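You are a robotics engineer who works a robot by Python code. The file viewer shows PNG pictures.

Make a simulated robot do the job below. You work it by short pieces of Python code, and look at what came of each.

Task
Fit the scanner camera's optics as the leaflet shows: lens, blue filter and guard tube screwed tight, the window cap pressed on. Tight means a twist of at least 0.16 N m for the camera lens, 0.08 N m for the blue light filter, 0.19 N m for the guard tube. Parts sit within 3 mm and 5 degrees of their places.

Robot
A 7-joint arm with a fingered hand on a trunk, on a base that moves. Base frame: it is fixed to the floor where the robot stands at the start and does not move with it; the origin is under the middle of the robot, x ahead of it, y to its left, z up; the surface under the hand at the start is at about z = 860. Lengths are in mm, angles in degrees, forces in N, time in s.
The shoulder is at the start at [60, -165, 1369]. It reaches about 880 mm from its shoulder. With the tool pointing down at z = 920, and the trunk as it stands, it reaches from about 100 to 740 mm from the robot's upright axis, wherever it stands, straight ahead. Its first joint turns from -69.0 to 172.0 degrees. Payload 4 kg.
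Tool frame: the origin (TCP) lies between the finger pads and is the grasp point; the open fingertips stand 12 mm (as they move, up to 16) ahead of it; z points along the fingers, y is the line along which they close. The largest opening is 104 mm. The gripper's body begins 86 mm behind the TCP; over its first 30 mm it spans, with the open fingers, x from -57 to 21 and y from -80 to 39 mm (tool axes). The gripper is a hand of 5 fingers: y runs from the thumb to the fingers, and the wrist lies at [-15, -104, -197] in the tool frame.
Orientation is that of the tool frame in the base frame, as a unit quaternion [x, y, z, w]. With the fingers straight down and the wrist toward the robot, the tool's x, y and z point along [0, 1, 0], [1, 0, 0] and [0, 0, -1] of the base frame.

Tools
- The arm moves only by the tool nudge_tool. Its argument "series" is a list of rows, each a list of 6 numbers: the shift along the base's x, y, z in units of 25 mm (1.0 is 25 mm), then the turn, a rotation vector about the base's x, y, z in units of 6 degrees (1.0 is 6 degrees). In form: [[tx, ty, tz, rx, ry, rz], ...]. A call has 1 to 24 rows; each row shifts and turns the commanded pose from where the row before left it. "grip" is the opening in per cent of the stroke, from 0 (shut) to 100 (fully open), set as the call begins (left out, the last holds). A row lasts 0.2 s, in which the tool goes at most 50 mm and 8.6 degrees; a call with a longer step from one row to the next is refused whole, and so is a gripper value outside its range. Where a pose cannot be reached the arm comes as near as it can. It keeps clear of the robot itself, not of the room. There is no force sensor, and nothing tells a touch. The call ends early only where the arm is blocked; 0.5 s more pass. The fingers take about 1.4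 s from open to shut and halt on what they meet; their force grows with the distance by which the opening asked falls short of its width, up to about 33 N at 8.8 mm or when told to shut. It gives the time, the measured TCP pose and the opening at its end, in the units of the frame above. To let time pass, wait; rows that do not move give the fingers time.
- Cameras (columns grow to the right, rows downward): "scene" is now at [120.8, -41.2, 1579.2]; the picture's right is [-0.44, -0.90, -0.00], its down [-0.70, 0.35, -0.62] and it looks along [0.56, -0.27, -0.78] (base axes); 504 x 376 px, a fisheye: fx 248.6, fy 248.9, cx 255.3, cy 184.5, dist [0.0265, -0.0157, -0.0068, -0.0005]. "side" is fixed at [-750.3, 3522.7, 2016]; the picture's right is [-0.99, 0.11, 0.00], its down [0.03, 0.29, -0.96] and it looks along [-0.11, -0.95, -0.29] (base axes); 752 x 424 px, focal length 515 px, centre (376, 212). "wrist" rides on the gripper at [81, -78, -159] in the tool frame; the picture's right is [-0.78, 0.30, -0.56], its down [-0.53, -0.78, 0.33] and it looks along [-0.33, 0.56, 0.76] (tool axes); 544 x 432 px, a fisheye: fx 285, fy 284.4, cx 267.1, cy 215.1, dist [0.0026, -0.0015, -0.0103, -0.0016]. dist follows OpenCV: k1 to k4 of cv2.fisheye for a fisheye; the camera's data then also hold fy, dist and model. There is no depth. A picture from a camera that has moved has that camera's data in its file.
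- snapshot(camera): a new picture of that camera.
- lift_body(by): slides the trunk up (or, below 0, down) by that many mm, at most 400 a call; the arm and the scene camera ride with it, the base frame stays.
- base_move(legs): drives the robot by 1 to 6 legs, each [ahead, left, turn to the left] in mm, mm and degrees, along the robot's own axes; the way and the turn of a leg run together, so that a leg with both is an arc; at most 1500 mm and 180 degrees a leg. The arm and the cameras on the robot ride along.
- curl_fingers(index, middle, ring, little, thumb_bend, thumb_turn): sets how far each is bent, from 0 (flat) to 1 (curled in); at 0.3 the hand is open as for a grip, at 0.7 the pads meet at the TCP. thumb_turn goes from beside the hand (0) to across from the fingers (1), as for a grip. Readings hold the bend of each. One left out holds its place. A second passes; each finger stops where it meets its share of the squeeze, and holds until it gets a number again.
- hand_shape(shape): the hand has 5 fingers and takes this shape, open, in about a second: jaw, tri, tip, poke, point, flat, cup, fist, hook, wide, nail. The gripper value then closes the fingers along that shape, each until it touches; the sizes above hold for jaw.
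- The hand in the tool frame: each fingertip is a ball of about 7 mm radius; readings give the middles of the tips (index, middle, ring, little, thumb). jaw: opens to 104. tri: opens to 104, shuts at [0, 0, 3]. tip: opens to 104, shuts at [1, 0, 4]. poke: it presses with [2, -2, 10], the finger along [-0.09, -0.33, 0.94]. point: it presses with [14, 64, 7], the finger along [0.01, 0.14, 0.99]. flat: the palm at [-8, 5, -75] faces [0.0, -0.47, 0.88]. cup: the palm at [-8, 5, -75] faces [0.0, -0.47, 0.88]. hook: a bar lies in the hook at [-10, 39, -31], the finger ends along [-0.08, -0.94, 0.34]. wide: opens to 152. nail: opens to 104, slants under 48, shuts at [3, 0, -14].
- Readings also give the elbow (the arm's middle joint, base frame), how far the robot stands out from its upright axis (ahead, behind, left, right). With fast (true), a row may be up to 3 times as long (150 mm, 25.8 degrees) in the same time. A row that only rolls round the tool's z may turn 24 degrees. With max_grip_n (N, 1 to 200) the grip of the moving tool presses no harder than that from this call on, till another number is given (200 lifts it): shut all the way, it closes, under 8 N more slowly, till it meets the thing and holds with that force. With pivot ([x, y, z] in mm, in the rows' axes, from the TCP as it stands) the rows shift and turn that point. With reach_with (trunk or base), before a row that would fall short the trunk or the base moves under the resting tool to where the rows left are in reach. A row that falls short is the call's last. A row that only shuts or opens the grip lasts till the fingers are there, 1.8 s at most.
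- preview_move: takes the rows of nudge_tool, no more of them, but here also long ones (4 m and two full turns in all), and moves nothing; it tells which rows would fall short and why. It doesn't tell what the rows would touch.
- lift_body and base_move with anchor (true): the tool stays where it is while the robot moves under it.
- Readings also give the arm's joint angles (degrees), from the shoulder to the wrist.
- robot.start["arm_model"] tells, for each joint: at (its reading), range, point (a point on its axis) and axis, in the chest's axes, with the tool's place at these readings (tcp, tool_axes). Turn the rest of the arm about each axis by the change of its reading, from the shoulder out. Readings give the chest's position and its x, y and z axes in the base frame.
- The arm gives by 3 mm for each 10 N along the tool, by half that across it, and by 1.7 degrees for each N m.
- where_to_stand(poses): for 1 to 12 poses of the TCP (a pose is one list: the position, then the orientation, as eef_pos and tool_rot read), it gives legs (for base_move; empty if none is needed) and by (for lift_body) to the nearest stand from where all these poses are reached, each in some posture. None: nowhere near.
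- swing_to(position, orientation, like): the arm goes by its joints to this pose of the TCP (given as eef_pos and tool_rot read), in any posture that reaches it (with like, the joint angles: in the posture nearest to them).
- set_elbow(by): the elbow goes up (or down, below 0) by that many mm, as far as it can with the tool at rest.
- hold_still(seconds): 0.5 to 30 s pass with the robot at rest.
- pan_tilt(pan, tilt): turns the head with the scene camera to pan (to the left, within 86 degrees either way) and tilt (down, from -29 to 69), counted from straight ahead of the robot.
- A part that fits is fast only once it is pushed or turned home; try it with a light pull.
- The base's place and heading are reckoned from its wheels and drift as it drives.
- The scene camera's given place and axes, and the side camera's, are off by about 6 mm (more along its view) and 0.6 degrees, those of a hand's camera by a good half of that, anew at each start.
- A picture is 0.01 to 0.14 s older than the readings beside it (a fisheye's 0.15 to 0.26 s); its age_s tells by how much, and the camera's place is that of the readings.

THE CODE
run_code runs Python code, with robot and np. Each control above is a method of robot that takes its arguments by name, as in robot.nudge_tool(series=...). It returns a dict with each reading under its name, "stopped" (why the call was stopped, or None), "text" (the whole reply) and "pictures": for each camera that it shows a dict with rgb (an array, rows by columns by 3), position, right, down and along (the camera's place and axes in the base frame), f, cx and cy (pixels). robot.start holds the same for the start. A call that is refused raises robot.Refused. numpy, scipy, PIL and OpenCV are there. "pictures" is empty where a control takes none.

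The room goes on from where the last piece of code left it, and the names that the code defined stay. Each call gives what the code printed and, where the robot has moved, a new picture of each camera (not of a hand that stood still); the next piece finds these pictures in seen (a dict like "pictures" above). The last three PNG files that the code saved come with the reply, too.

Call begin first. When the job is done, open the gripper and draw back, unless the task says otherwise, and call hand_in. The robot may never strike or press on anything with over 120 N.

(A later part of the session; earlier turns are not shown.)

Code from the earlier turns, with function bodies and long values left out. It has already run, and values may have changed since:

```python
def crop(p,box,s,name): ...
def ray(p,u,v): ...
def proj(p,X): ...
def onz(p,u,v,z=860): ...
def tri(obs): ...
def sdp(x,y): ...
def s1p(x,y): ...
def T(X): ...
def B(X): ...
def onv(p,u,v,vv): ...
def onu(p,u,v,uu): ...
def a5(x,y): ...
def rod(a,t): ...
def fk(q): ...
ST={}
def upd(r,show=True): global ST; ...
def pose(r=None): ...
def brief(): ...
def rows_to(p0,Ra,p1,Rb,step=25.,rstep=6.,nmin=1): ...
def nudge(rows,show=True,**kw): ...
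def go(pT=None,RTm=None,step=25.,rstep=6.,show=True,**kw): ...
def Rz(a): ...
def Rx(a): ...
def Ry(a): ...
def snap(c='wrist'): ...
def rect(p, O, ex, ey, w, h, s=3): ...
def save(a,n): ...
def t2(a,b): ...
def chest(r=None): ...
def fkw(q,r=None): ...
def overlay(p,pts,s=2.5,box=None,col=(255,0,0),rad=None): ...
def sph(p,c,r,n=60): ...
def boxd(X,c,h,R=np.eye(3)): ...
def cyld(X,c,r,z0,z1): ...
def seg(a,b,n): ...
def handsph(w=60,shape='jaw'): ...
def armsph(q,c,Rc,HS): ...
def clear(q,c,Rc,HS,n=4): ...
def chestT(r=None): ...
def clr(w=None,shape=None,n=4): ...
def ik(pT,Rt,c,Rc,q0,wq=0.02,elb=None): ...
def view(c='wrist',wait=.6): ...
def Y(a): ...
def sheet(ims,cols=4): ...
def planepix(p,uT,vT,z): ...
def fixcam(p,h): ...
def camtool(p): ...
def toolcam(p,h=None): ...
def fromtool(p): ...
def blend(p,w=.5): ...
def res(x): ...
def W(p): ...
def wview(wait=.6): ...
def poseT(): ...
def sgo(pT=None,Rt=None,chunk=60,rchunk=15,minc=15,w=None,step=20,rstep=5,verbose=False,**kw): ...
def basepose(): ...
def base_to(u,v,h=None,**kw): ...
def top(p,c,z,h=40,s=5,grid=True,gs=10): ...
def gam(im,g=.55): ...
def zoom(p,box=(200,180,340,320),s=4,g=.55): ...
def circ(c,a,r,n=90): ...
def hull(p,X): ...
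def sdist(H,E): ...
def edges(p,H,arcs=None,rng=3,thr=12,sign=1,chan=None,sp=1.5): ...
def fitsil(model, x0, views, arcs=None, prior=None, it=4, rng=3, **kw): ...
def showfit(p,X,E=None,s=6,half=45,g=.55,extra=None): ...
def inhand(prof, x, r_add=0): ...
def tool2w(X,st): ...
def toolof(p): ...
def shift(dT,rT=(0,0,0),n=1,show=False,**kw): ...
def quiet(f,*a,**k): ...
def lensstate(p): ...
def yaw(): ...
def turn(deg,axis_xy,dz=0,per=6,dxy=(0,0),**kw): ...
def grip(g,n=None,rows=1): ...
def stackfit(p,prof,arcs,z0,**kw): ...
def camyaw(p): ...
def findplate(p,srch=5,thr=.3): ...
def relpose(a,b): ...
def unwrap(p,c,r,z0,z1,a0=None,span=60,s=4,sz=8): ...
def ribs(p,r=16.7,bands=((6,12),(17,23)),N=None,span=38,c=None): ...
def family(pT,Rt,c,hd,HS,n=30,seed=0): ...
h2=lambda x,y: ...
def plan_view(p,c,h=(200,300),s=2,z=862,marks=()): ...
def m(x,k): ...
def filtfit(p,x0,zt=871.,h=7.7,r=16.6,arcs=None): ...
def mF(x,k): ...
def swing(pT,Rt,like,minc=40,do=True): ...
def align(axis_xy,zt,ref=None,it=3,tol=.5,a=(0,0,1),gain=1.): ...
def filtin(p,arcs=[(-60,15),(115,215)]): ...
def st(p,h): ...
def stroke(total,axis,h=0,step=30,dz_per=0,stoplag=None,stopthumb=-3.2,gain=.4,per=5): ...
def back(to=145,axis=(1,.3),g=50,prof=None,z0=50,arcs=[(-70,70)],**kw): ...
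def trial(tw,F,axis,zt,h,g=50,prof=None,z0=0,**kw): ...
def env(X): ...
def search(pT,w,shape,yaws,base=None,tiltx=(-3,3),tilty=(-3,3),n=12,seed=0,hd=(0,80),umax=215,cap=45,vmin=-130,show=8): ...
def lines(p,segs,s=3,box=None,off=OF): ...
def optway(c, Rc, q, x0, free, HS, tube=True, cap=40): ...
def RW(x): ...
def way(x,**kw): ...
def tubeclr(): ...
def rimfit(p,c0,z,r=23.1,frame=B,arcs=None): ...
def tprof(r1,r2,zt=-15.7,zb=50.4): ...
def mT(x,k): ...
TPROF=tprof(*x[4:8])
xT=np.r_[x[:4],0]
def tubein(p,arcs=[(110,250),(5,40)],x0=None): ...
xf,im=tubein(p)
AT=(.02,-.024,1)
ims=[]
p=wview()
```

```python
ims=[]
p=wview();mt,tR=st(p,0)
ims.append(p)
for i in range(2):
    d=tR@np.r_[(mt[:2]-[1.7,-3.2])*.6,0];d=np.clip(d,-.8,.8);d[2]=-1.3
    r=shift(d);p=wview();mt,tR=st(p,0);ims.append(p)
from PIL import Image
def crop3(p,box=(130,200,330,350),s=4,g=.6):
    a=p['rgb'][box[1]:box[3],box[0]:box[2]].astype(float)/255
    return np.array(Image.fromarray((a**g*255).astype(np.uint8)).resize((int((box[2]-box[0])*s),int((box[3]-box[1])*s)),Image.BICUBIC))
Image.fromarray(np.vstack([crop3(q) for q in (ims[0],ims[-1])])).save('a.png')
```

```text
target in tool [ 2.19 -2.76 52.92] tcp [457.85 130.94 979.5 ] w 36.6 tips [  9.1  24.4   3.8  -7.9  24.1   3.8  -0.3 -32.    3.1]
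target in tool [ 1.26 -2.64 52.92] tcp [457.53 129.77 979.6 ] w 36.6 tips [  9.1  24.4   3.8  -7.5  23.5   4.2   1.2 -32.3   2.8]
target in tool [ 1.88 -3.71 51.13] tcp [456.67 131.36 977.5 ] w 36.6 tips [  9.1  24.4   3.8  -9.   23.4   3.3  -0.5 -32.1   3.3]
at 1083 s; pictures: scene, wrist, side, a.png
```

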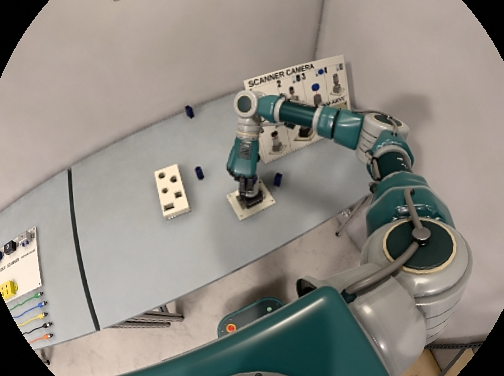

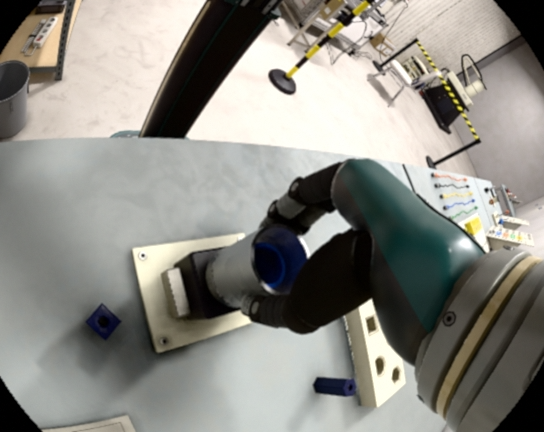

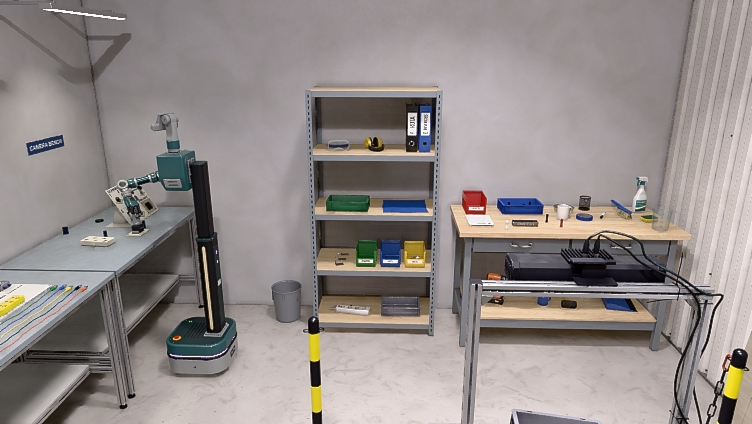

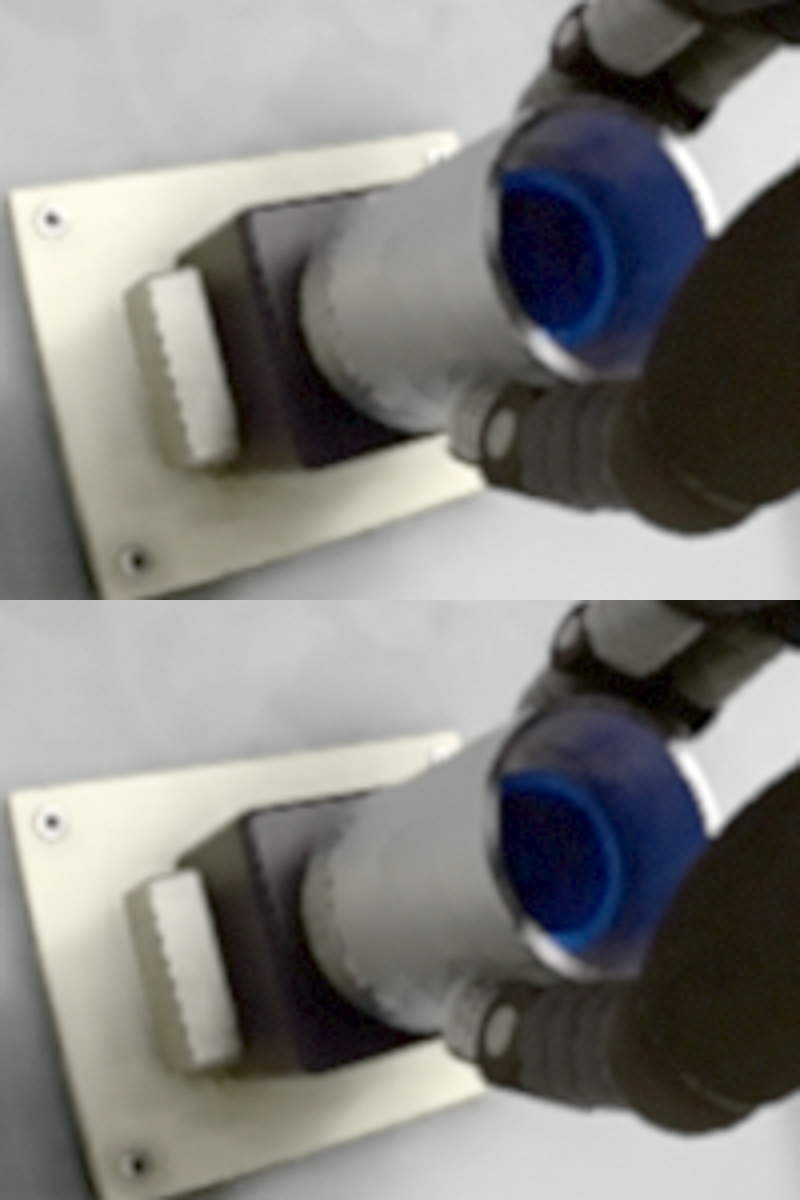

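```python
ims=[p]
for i in range(3):
    d=tR@np.r_[(mt[:2]-[1.7,-3.2])*.5,0];d=np.clip(d,-.6,.6);d[2]=-1.3
    r=shift(d);p=wview();mt,tR=st(p,0);ims.append(p)
Image.fromarray(np.vstack([crop3(q) for q in (ims[0],ims[-1])])).save('a.png')
```

```text
target in tool [ 1.62 -2.61 49.81] tcp [456.24 130.28 976.5 ] w 36.6 tips [  9.1  24.4   3.8  -9.   23.4   3.3  -0.5 -32.1   3.3]
target in tool [ 1.67 -3.38 47.78] tcp [456.93 130.99 974.5 ] w 36.5 tips [  8.8  24.5   4.3  -9.   23.4   3.3  -0.5 -32.1   3.3]
target in tool [ 1.47 -3.34 47.42] tcp [457.05 130.91 974.1 ] w 36.5 tips [  8.8  24.5   4.3  -9.   23.4   3.3  -0.5 -32.1   3.3]
at 1086 s; pictures: scene, wrist, side, a.png
```

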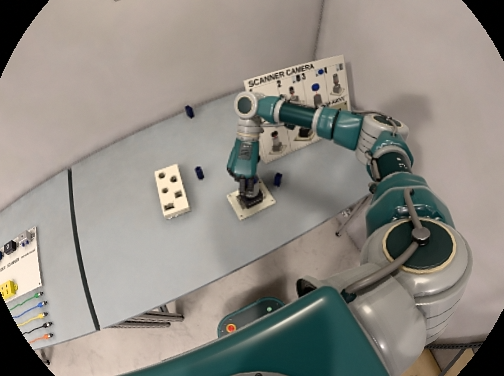

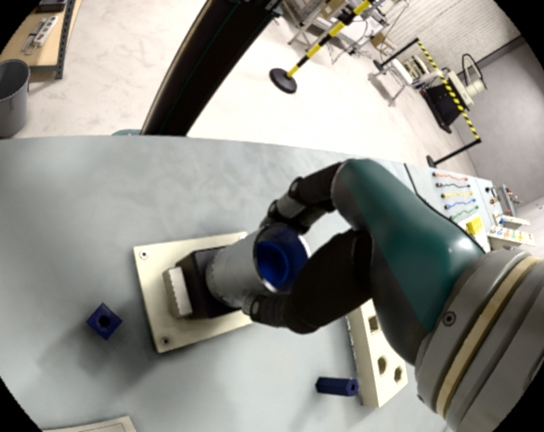

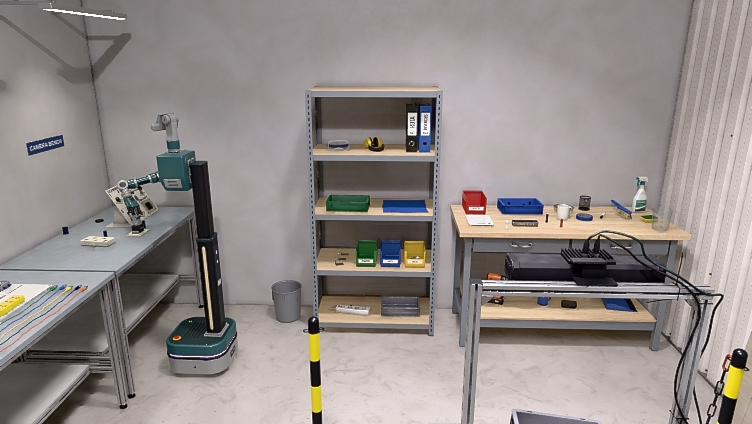

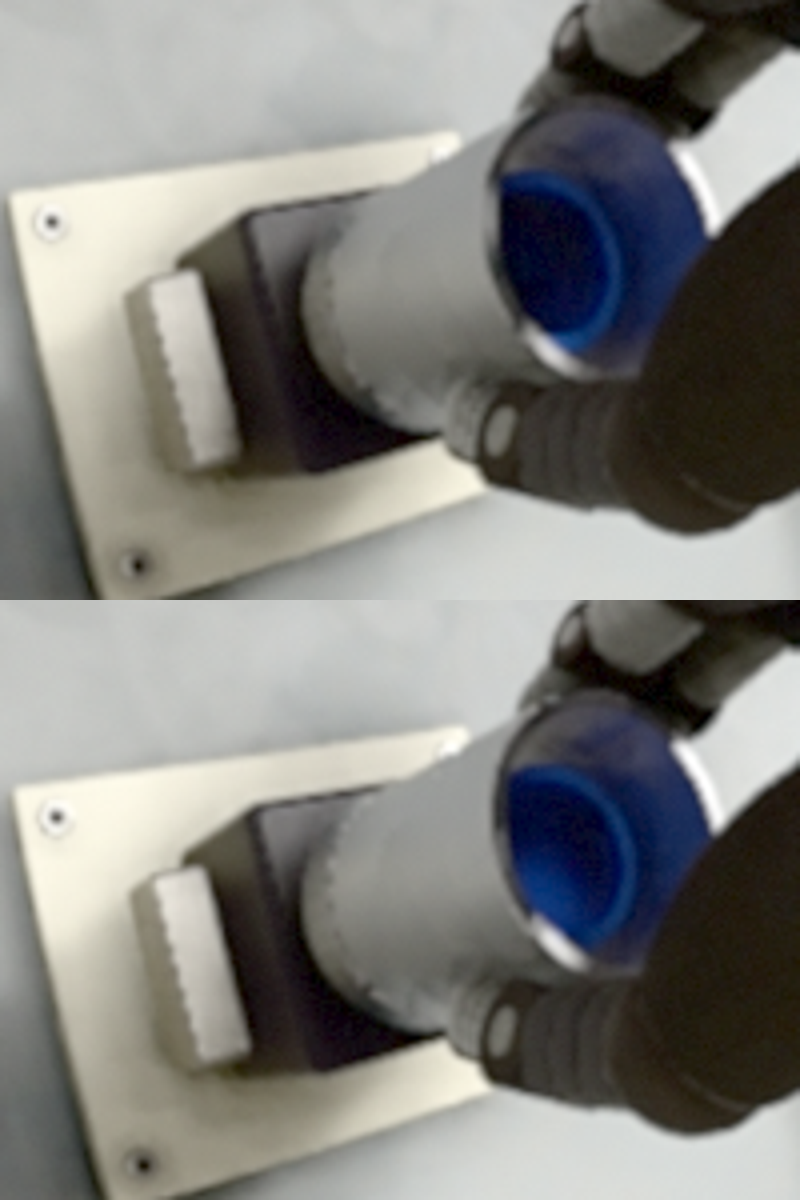

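```python
out,hit=stroke(90,(1.2,-2.7),h=0,stoplag=1.5,stopthumb=-5)
Image.fromarray(sheet([crop3(q,(140,190,340,350),2.5) for q in out],2)).save('a.png') if isinstance(sheet([crop3(q,(140,190,340,350),2.5) for q in out],2),np.ndarray) else sheet([crop3(q,(140,190,340,350),2.5) for q in out],2).save('a.png')
```

```text
30 yaw  110.2 lag  0.09 skew -0.7 tgt [ 1.53 -3.29 47.91] w 36.6 tips [  8.8  24.5   4.3  -9.   23.4   3.3  -0.8 -31.6   3. ] 
  60 yaw   80.0 lag -0.19 skew -0.8 tgt [ 1.09 -3.39 47.92] w 37.0 tips [  9.1  23.9   4.2  -9.   23.4   3.3  -0.8 -31.6   3. ] 
  90 yaw   50.1 lag -0.04 skew  0.2 tgt [ 1.61 -3.44 47.03] w 36.5 tips [  8.5  24.9   4.3  -9.   23.4   3.3   0.  -32.3   3. ]
at 1093 s; pictures: scene, wrist, side, a.png
```

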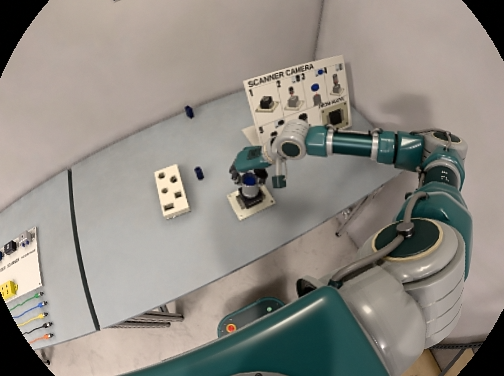

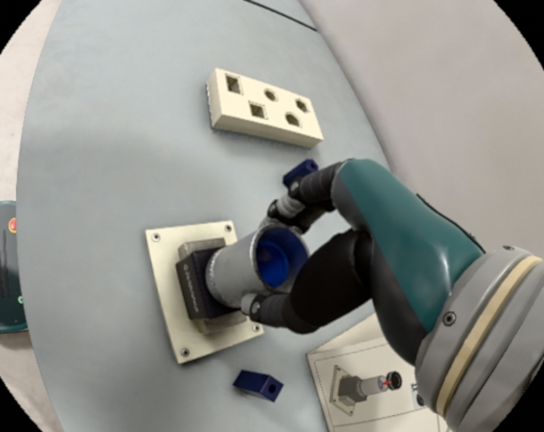

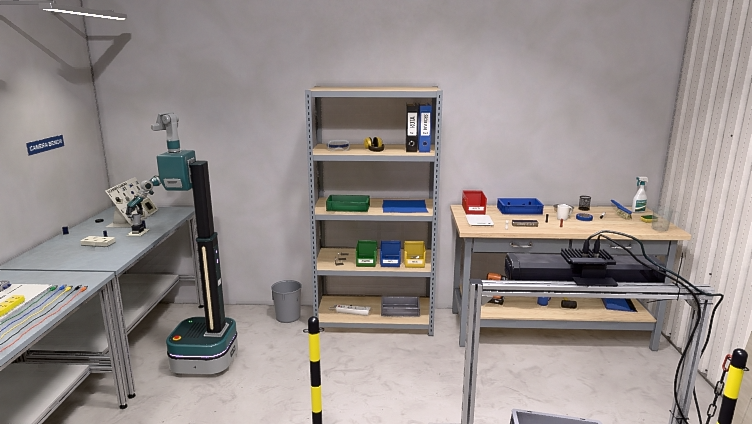

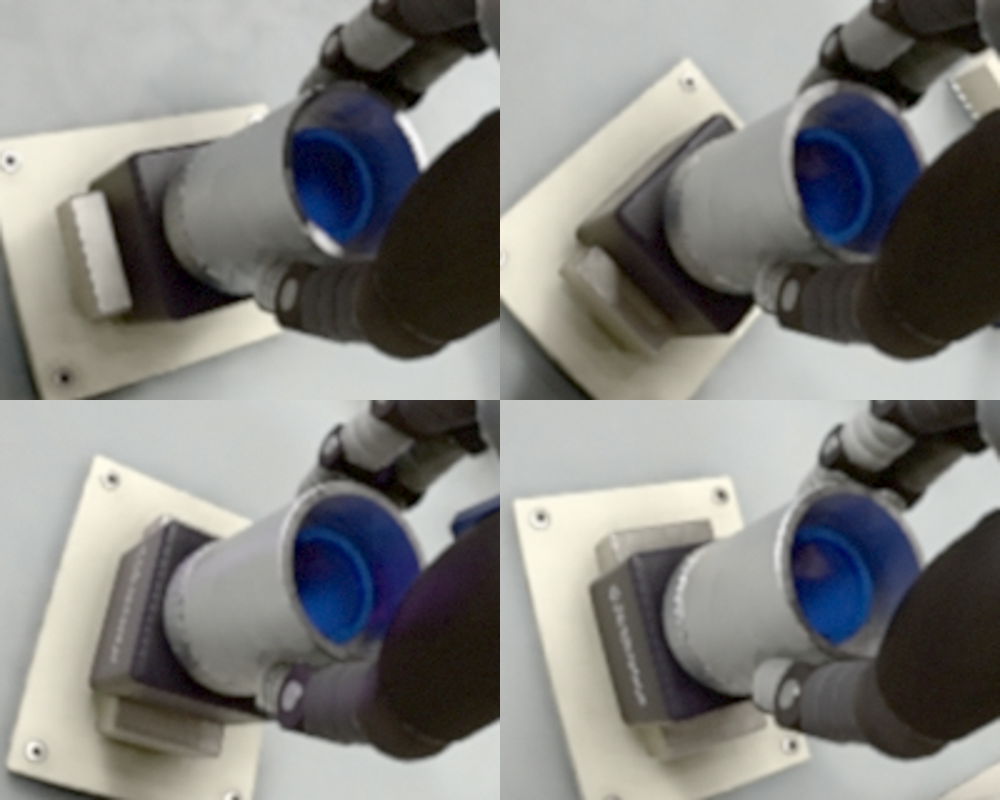

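```python
out,hit=stroke(85,(1.3,-3.0),h=0,stoplag=1.5,stopthumb=-5)
def sv(ims,cols,name='a.png'):
    s=sheet(ims,cols)
    (Image.fromarray(s) if isinstance(s,np.ndarray) else s).save(name)
sv([crop3(q,(140,190,340,350),2.5) for q in out],2)
print(TPROF)
```

```text
30 yaw   19.7 lag -0.54 skew -0.2 tgt [ 1.94 -3.33 47.  ] w 36.5 tips [  8.5  24.9   4.3  -9.   23.4   3.3  -0.4 -31.9   3.3] 
  60 yaw  -10.2 lag -0.47 skew  0.5 tgt [ 2.41 -2.91 46.99] w 36.8 tips [  8.5  24.9   4.3  -9.   23.4   3.3   0.2 -31.    2.3] 
  85 yaw  -35.0 lag -0.26 skew  0.5 tgt [ 2.42 -2.9  47.3 ] w 36.9 tips [  8.5  24.9   4.3  -9.   23.4   3.3   0.2 -31.    2.3] 
[(np.float64(-15.632656179257834), np.float64(23.786617987845066)), (np.float64(41.86275538672522), np.float64(24.759605176828416)), (np.float64(49.86275538672522), np.float64(24.759605176828416))]
at 1099 s; pictures: scene, wrist, side, a.png
```

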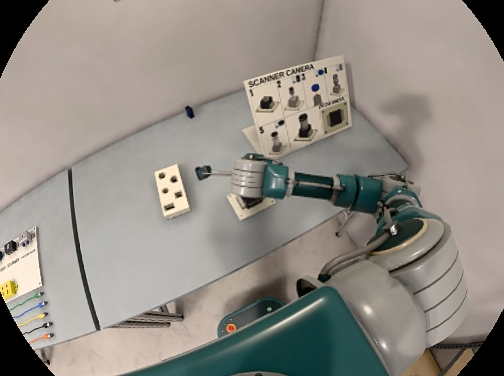

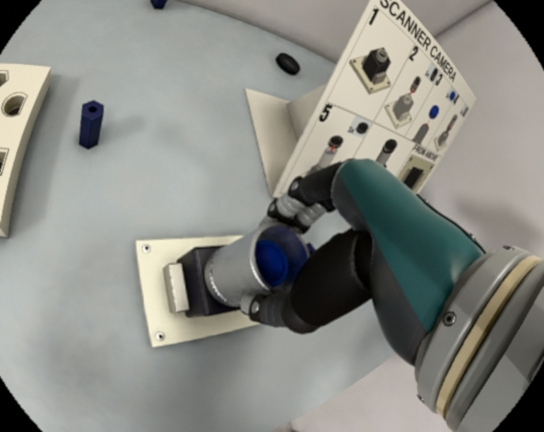

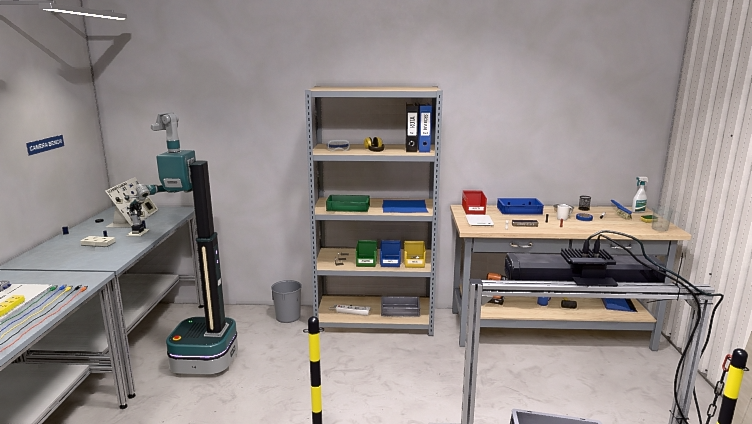

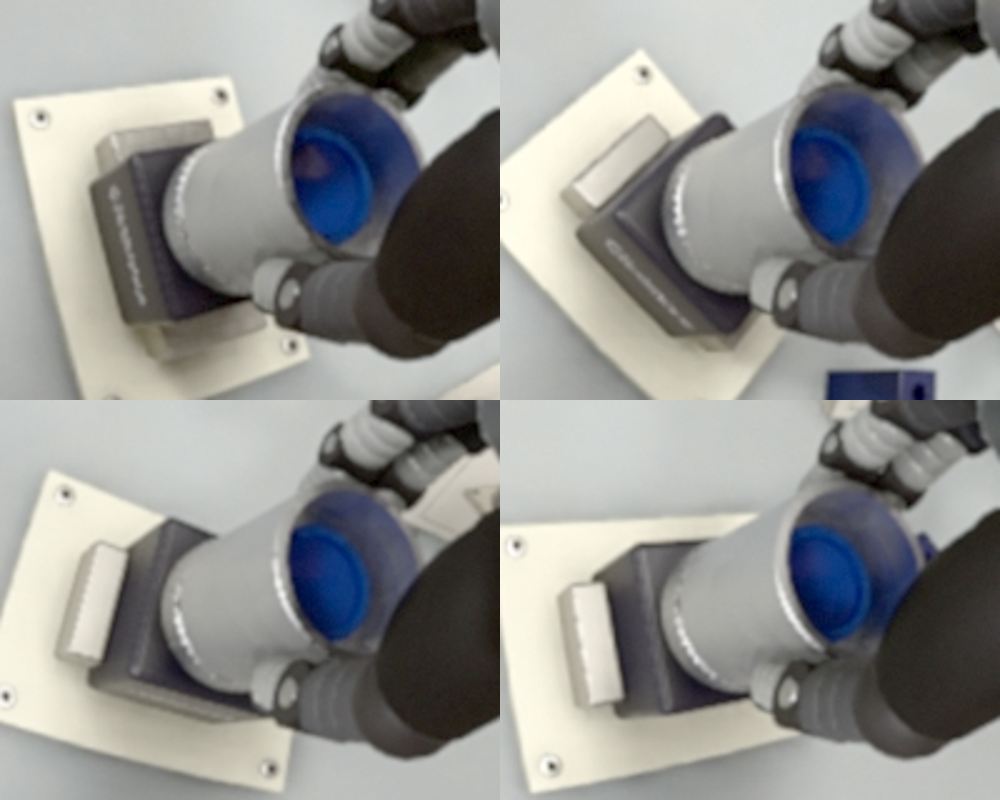

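```python
p0=wview();mt,tR=st(p0,0)
shift([0,0,2]);shift([0,0,2]);p1=wview();mt,tR=st(p1,0)
shift([0,0,-3]);p2=wview();mt,tR=st(p2,0)
sv([crop3(q,(140,200,330,350),3) for q in (p0,p1,p2)],2)
```

```text
target in tool [ 2.46 -2.8  47.42] tcp [459.43 124.81 974.  ] w 36.9 tips [  8.5  24.9   4.3  -9.   23.4   3.3   0.2 -31.    2.3]
target in tool [ 2.59 -2.6  47.57] tcp [458.91 125.54 973.8 ] w 36.6 tips [  8.5  24.9   4.3  -9.   23.4   3.3   0.2 -31.    2.3]
target in tool [ 2.13 -2.88 47.41] tcp [459.29 125.7  973.5 ] w 36.9 tips [  8.5  24.9   4.3  -9.   23.4   3.3   0.2 -31.    2.3]
at 1102 s; pictures: scene, wrist, side, a.png
```

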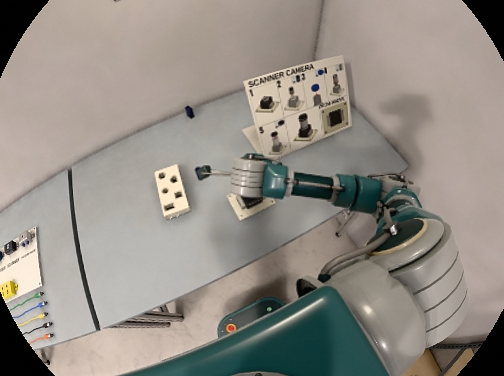

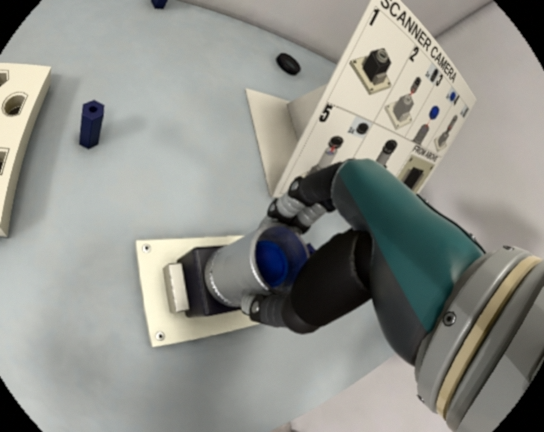

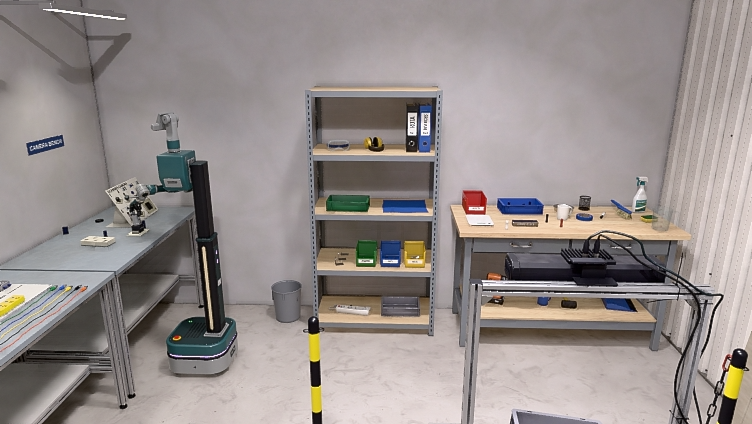

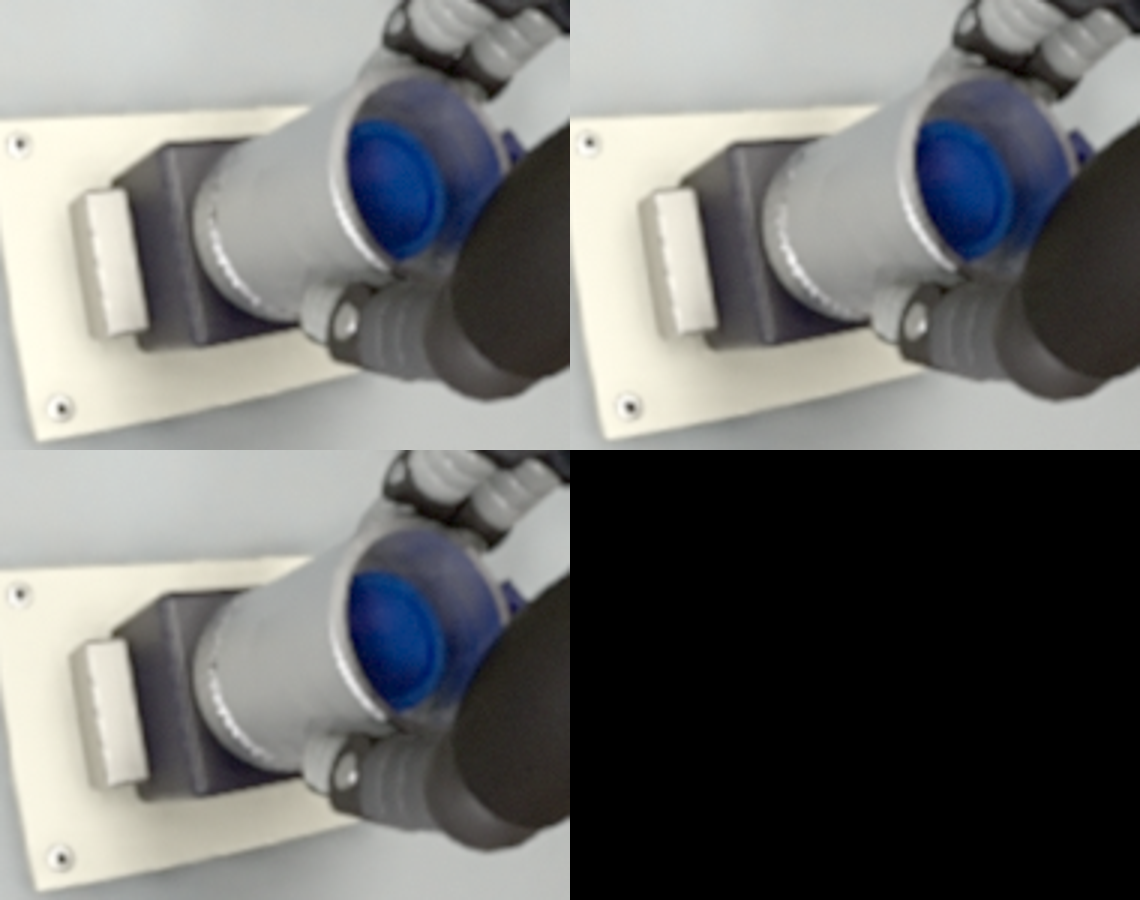

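```python
ims=back(145,(1.3,-3.0),g=70,prof=[(0,21.7)],z0=66,arcs=[(120,240)])
p=wview();ims.append(crop3(p,(150,195,330,375),2.5))
mt,tR=st(p,0)
sv(ims,3)
```

```text
height [np.float64(66.22), np.float64(66.37)]
target in tool [ 1.78 -5.13 47.3 ] tcp [454.31 131.59 973.6 ] w 75.5 tips [  9.   42.9   4.3  -8.9  44.3   4.2  -0.3 -43.9   2.8]
at 1112 s; pictures: scene, wrist, side, a.png
```

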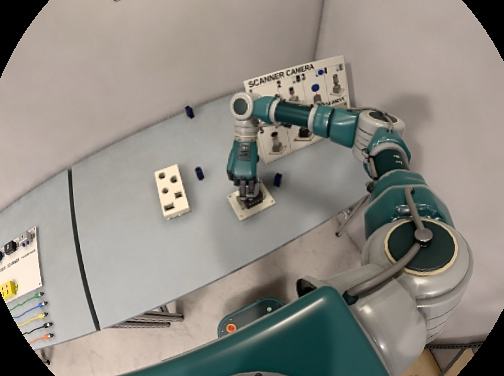

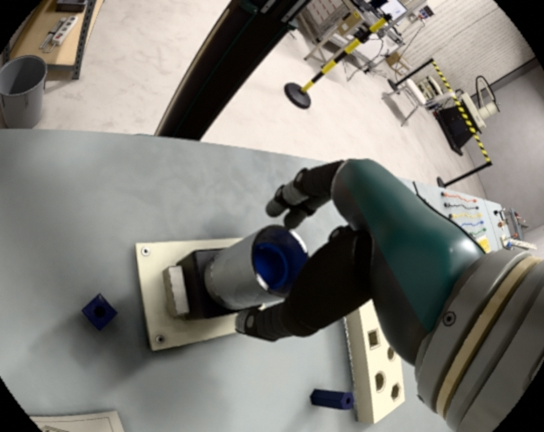

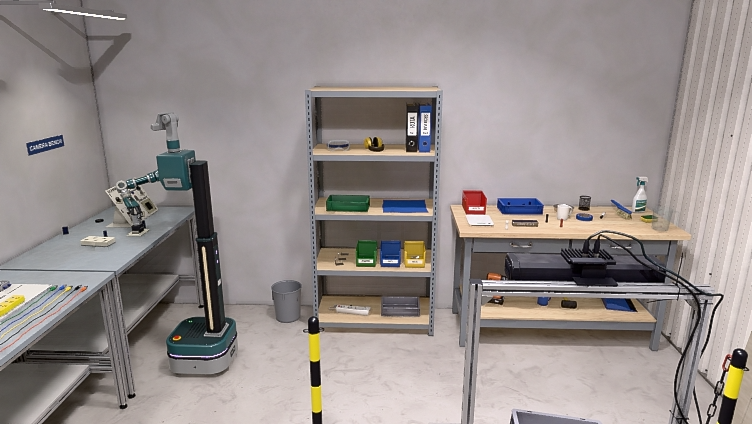

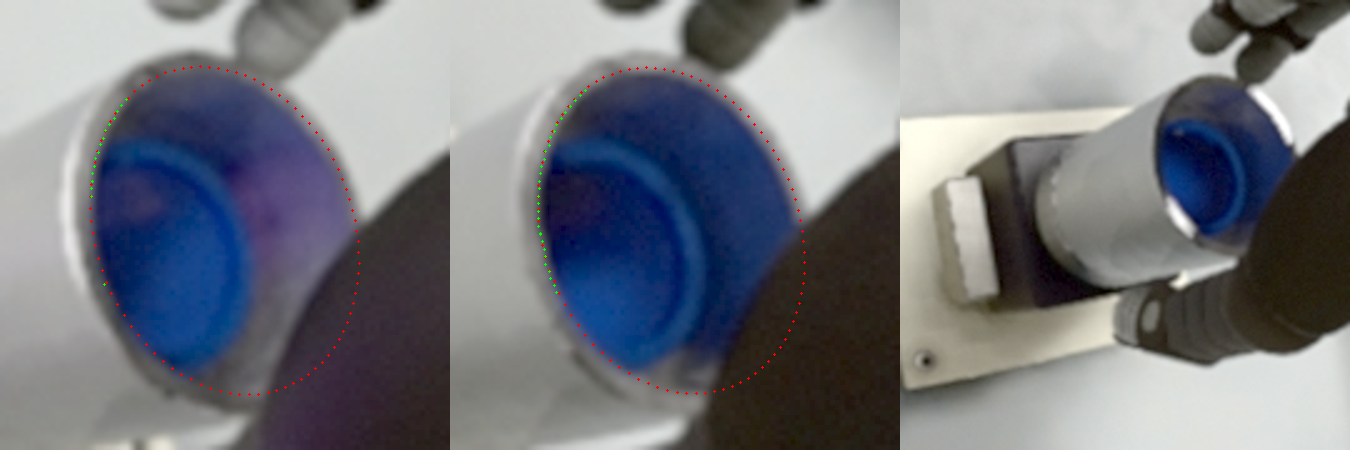

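```python
AX=(1,-2.2)
def tubestroke(F=14,zt=46,last=True):
    p=align(AX,zt,ref=(0,0,0),it=3,tol=.7,gain=.7)
    grip(0,5);grip(0,F,2)
    out,hit=stroke(180,AX,h=0,stoplag=.9,stopthumb=-3.0,dz_per=-.8)
    ims=[]
    if not hit:
        ims=back(145,AX,g=70,prof=[(0,21.7)],z0=HT,arcs=[(120,240)])
    return out,hit,ims
HT=66
out,hit,ims=tubestroke()
sv([crop3(q,(150,195,330,375),2.5) for q in (out[0],out[len(out)//2],out[-1])]+ims,3)
```

```text
mount [457.35 128.87 926.52  -0.14] n [(1, 0.69), (3, 1.82)] res 0.4 in tool [ 1.92 -5.17 47.18]
  need [ 1.88 -2.44 -1.27] tilt [-1.24 -0.87 -0.  ]
  mount [458.33 129.2  926.4   -0.23] n [(1, 0.84), (3, 1.53)] res 0.1 in tool [ 1.24 -2.55 46.86]
  need [ 0.15 -0.4  -0.86] tilt [-0.17  0.24  0.  ]
  30 yaw  114.9 lag  0.16 skew  0.7 tgt [ 1.49 -2.8  46.62] w 38.2 tips [  8.3  24.5   4.2  -9.6  24.6   4.    0.1 -31.6   3.6] 
  60 yaw   85.1 lag  0.36 skew  1.8 tgt [ 2.02 -2.11 46.98] w 38.4 tips [  8.3  24.5   4.2  -9.6  24.6   4.    1.2 -31.6   3.2] 
  90 yaw   55.1 lag  0.31 skew  1.8 tgt [ 2.09 -2.6  46.04] w 38.4 tips [  8.3  24.5   4.2  -9.6  24.6   4.    1.2 -31.6   3.2] 
 120 yaw   24.8 lag  0.07 skew  1.1 tgt [ 2.44 -2.28 46.  ] w 38.5 tips [  9.8  24.4   4.3  -9.6  24.6   4.    1.2 -31.6   3.2] 
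 150 yaw   -5.2 lag  0.03 skew -0.4 tgt [ 1.8  -2.24 46.75] w 38.6 tips [  9.8  24.4   4.3  -9.6  24.6   4.   -0.3 -32.4   3.2] 
 180 yaw  -34.9 lag  0.34 skew -0.4 tgt [ 2.28 -2.2  46.09] w 38.8 tips [  9.8  24.4   4.3  -9.6  24.6   4.   -0.3 -32.4   3.2] 
height [np.float64(65.12), np.float64(65.42)]
at 1139 s; pictures: scene, wrist, side, a.png
```

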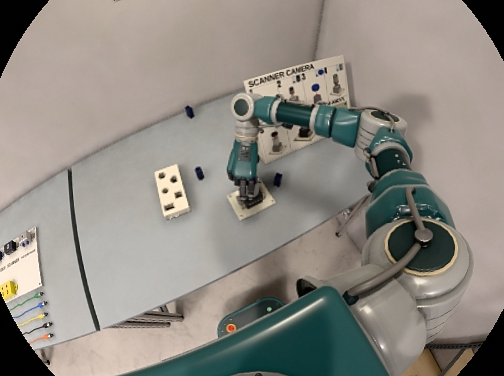

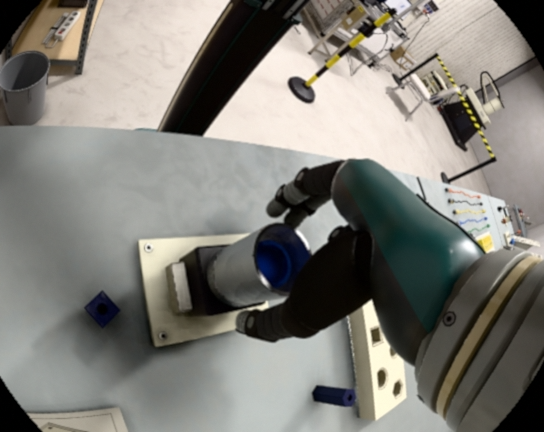

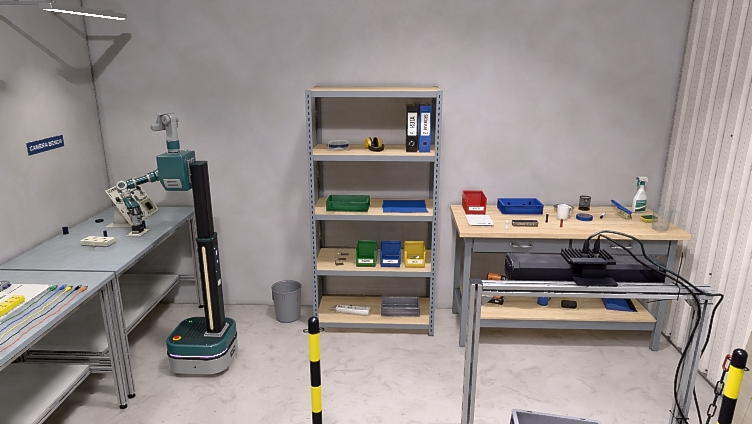

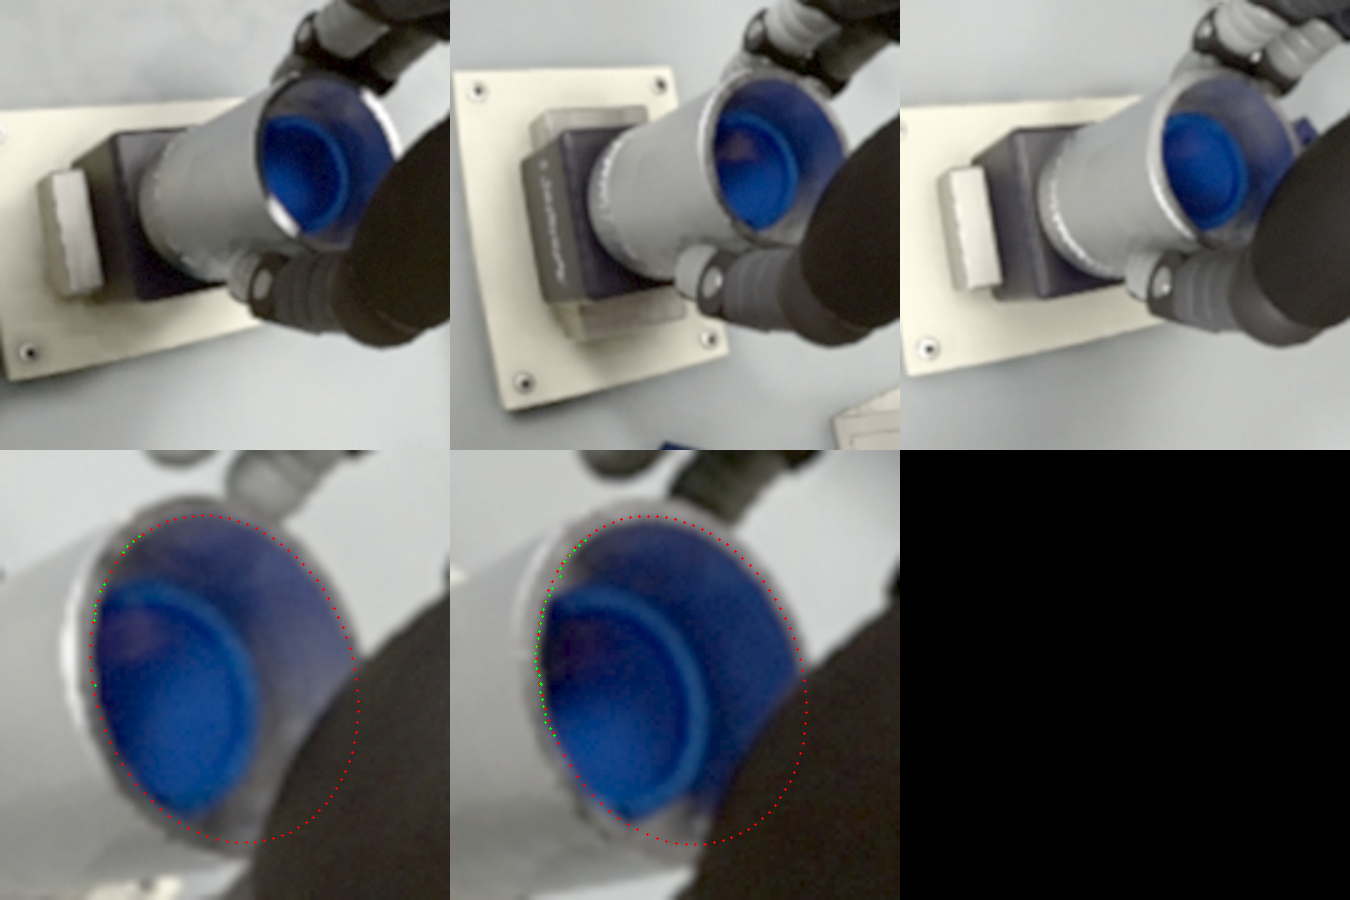

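```python
AX=(1.4,-2.2);HT=65
allims=[]
for k in range(3):
    print('stroke',k+3)
    out,hit,ims=tubestroke(zt=45.5)
    allims+=[crop3(out[-1],(150,195,330,375),2.5)]+ims
    if hit: break
sv(allims,3)
```

```text
stroke 3
  mount [457.65 128.49 926.4   -0.15] n [(3, 1.69)] res 0.0 in tool [ 0.3  -1.64 46.62]
  need [ 0.18  1.22 -1.12] tilt [0.08 0.09 0.  ]
  mount [458.95 128.67 926.52  -0.14] n [(1, 0.8), (3, 1.4)] res 0.4 in tool [ 0.88 -2.38 45.75]
  need [ 0.45  0.32 -0.25] tilt [0.09 0.06 0.  ]
  30 yaw  115.2 lag  0.29 skew -0.1 tgt [ 1.1  -2.75 45.72] w 39.3 tips [  8.9  24.1   3.4  -8.9  23.8   4.7  -0.1 -32.2   3.1] 
  60 yaw   85.0 lag  0.13 skew -0.2 tgt [ 1.38 -2.45 45.02] w 38.8 tips [  9.2  24.8   3.8  -8.9  23.8   4.7  -0.1 -32.2   3.1] 
  90 yaw   55.0 lag  0.12 skew -0.2 tgt [ 1.29 -2.53 44.83] w 38.9 tips [  9.2  24.8   3.8  -8.9  23.8   4.7  -0.1 -32.2   3.1] 
 120 yaw   25.1 lag  0.17 skew -0.6 tgt [ 1.48 -2.05 45.07] w 38.5 tips [  9.2  24.8   3.8  -8.2  25.1   3.9  -0.1 -32.2   3.1] 
 150 yaw   -4.8 lag  0.27 skew -0.6 tgt [ 1.13 -2.18 44.85] w 38.4 tips [  9.2  24.8   3.8  -8.2  25.1   3.9  -0.1 -32.2   3.1] 
 180 yaw  -35.1 lag -0.06 skew -0.6 tgt [ 1.44 -1.85 44.82] w 38.4 tips [  9.2  24.8   3.8  -8.2  25.1   3.9  -0.1 -32.2   3.1] 
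height [np.float64(61.57), np.float64(65.19)]
stroke 4
  mount [457.45 128.49 926.4   -0.15] n [(3, 1.38)] res 0.0 in tool [ 2.12 -3.09 45.95]
  need [ 0.32 -1.1  -0.45] tilt [-0.16  0.35  0.  ]
  mount [458.7  128.73 926.28  -0.32] n [(1, 0.75), (3, 1.47)] res 0.4 in tool [ 0.97 -1.94 44.03]
  need [0.03 0.5  1.47] tilt [-0.11  0.36  0.  ]
  mount [458.3  129.12 926.28  -0.32] n [(1, 0.77), (3, 1.7)] res 0.4 in tool [ 1.57 -2.48 45.16]
  need [ 0.13 -0.3   0.34] tilt [-0.13  0.37  0.  ]
  30 yaw  115.3 lag  0.38 skew  1.0 tgt [ 1.23 -2.61 46.32] w 39.5 tips [  7.6  25.4   3.7  -8.7  24.2   3.7   0.5 -31.9   3.5] 
  60 yaw   85.0 lag  0.10 skew  0.6 tgt [ 2.   -2.7  45.29] w 38.4 tips [  8.6  24.9   3.3 -10.2  24.4   3.7  -0.2 -32.3   3.1] 
  90 yaw   55.0 lag  0.14 skew -0.3 tgt [ 1.06 -2.39 45.15] w 38.5 tips [  8.6  24.9   3.3  -7.5  24.    3.8   0.2 -32.1   2.7] 
 120 yaw   24.7 lag -0.15 skew  0.1 tgt [ 2.46 -2.43 45.35] w 38.5 tips [  8.6  24.9   3.3  -7.5  24.    3.8   0.6 -31.9   3.8] 
 150 yaw   -5.0 lag  0.06 skew -1.7 tgt [ 1.91 -2.16 45.61] w 38.4 tips [  8.6  24.9   3.3  -7.5  24.    3.8  -1.2 -32.5   3.5] 
 180 yaw  -35.0 lag  0.05 skew  1.8 tgt [ 2.28 -2.09 45.97] w 37.2 tips [  8.6  24.9   3.3  -8.9  24.8   4.1   1.6 -32.8   3.9] 
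height [np.float64(64.33), np.float64(64.68)]
stroke 5
  mount [459.3  129.32 926.28  -0.32] n [(1, 0.74), (3, 1.7)] res 0.4 in tool [ 1.45 -2.7  45.54]
  need [ 0.38 -0.32 -0.04] tilt [-0.22  0.31  0.  ]
  30 yaw  115.0 lag -0.07 skew  0.6 tgt [ 1.34 -2.95 45.48] w 38.0 tips [  8.3  24.3   4.1  -8.8  24.2   4.5   0.3 -32.7   2.9] 
  60 yaw   85.1 lag  0.05 skew  0.0 tgt [ 1.26 -2.74 45.52] w 37.8 tips [  9.4  25.3   4.   -8.8  24.2   4.5   0.3 -32.7   2.9] 
  90 yaw   55.0 lag  0.01 skew  1.1 tgt [ 0.85 -2.69 45.35] w 37.7 tips [  7.6  25.3   3.7 -10.2  24.    3.5  -0.2 -32.4   3.2] 
 120 yaw   24.9 lag -0.15 skew  0.0 tgt [ 1.28 -2.23 45.74] w 37.5 tips [  8.9  25.5   3.9  -9.4  24.1   3.5  -0.2 -32.4   3.2] 
 150 yaw   -5.0 lag -0.03 skew -0.6 tgt [ 1.93 -2.05 45.11] w 37.4 tips [  8.9  25.5   3.9  -9.4  24.1   3.5  -0.8 -31.6   2.9] 
 180 yaw  -35.0 lag -0.02 skew -0.6 tgt [ 1.72 -1.82 46.25] w 37.4 tips [  8.9  25.5   3.9  -9.4  24.1   3.5  -0.8 -31.6   2.9] 
height [np.float64(63.96), np.float64(63.95)]
at 1218 s; pictures: scene, wrist, side, a.png
```

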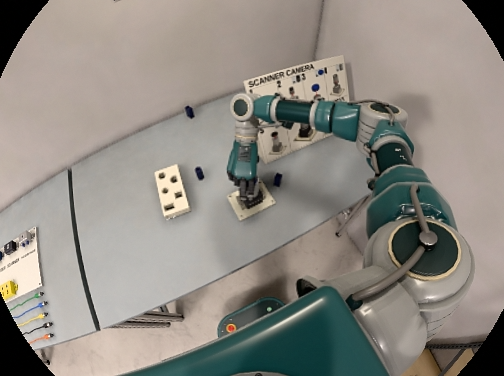

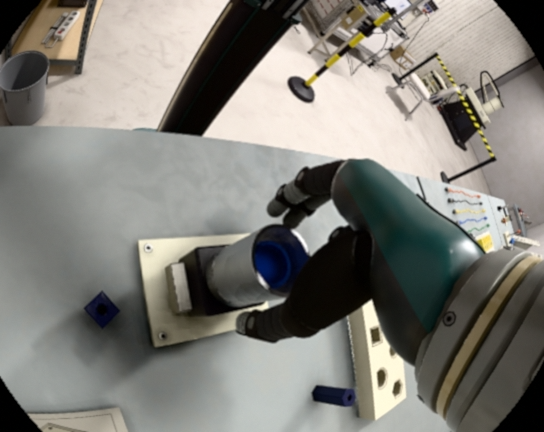

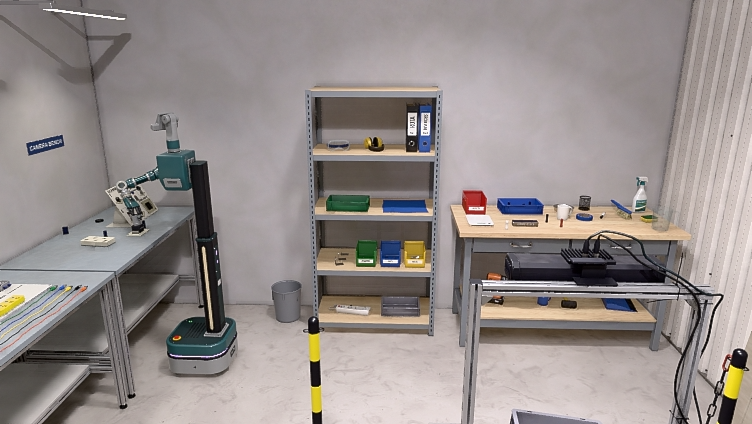

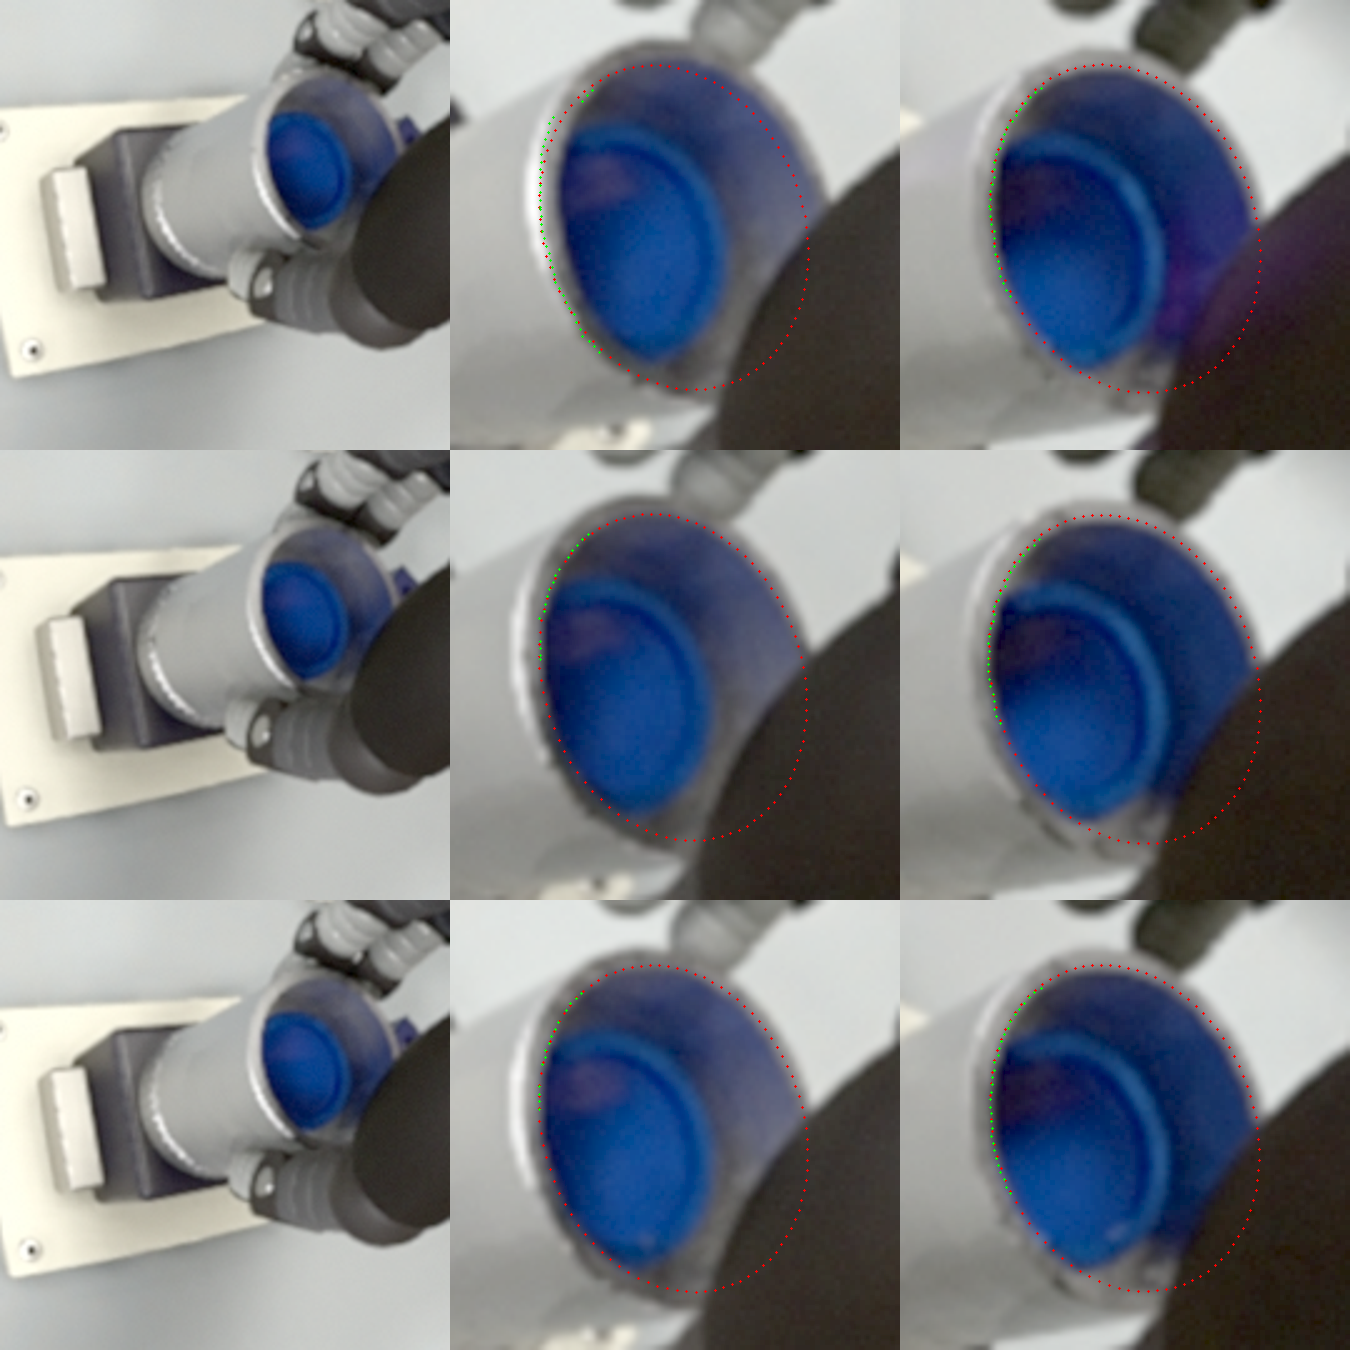

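```python
print(clr(), ST['elbow'] if 'elbow' in ST else None, ST.get('joint_angles') or [ (k,ST[k]) for k in ST if 'joint' in k])
HT=64
allims=[]
for k in range(2):
    print('stroke',k+6)
    out,hit,ims=tubestroke(zt=44.5)
    allims+=[crop3(out[-1],(150,195,330,375),2.5)]+ims
    print(clr())
    if hit: break
sv(allims,3)
```

```text
Traceback (most recent call last):
  File "code107", line 1, in <module>
    print(clr(), ST['elbow'] if 'elbow' in ST else None, ST.get('joint_angles') or [ (k,ST[k]) for k in ST if 'joint' in k])
          ~~~^^
  File "code12", line 51, in clr
    c=c+T(p)-(c+Rc@fk(q)[0])
                   ~~^^^
  File "code5", line 25, in fk
    P.append(R@PT[i]+t);A.append(R@AX[i])
                                 ~^~~~~~
ValueError: matmul: Input operand 1 does not have enough dimensions (has 0, gufunc core with signature (n?,k),(k,m?)->(n?,m?) requires 1)
at 1218 s; pictures: none, as the robot has not moved
```

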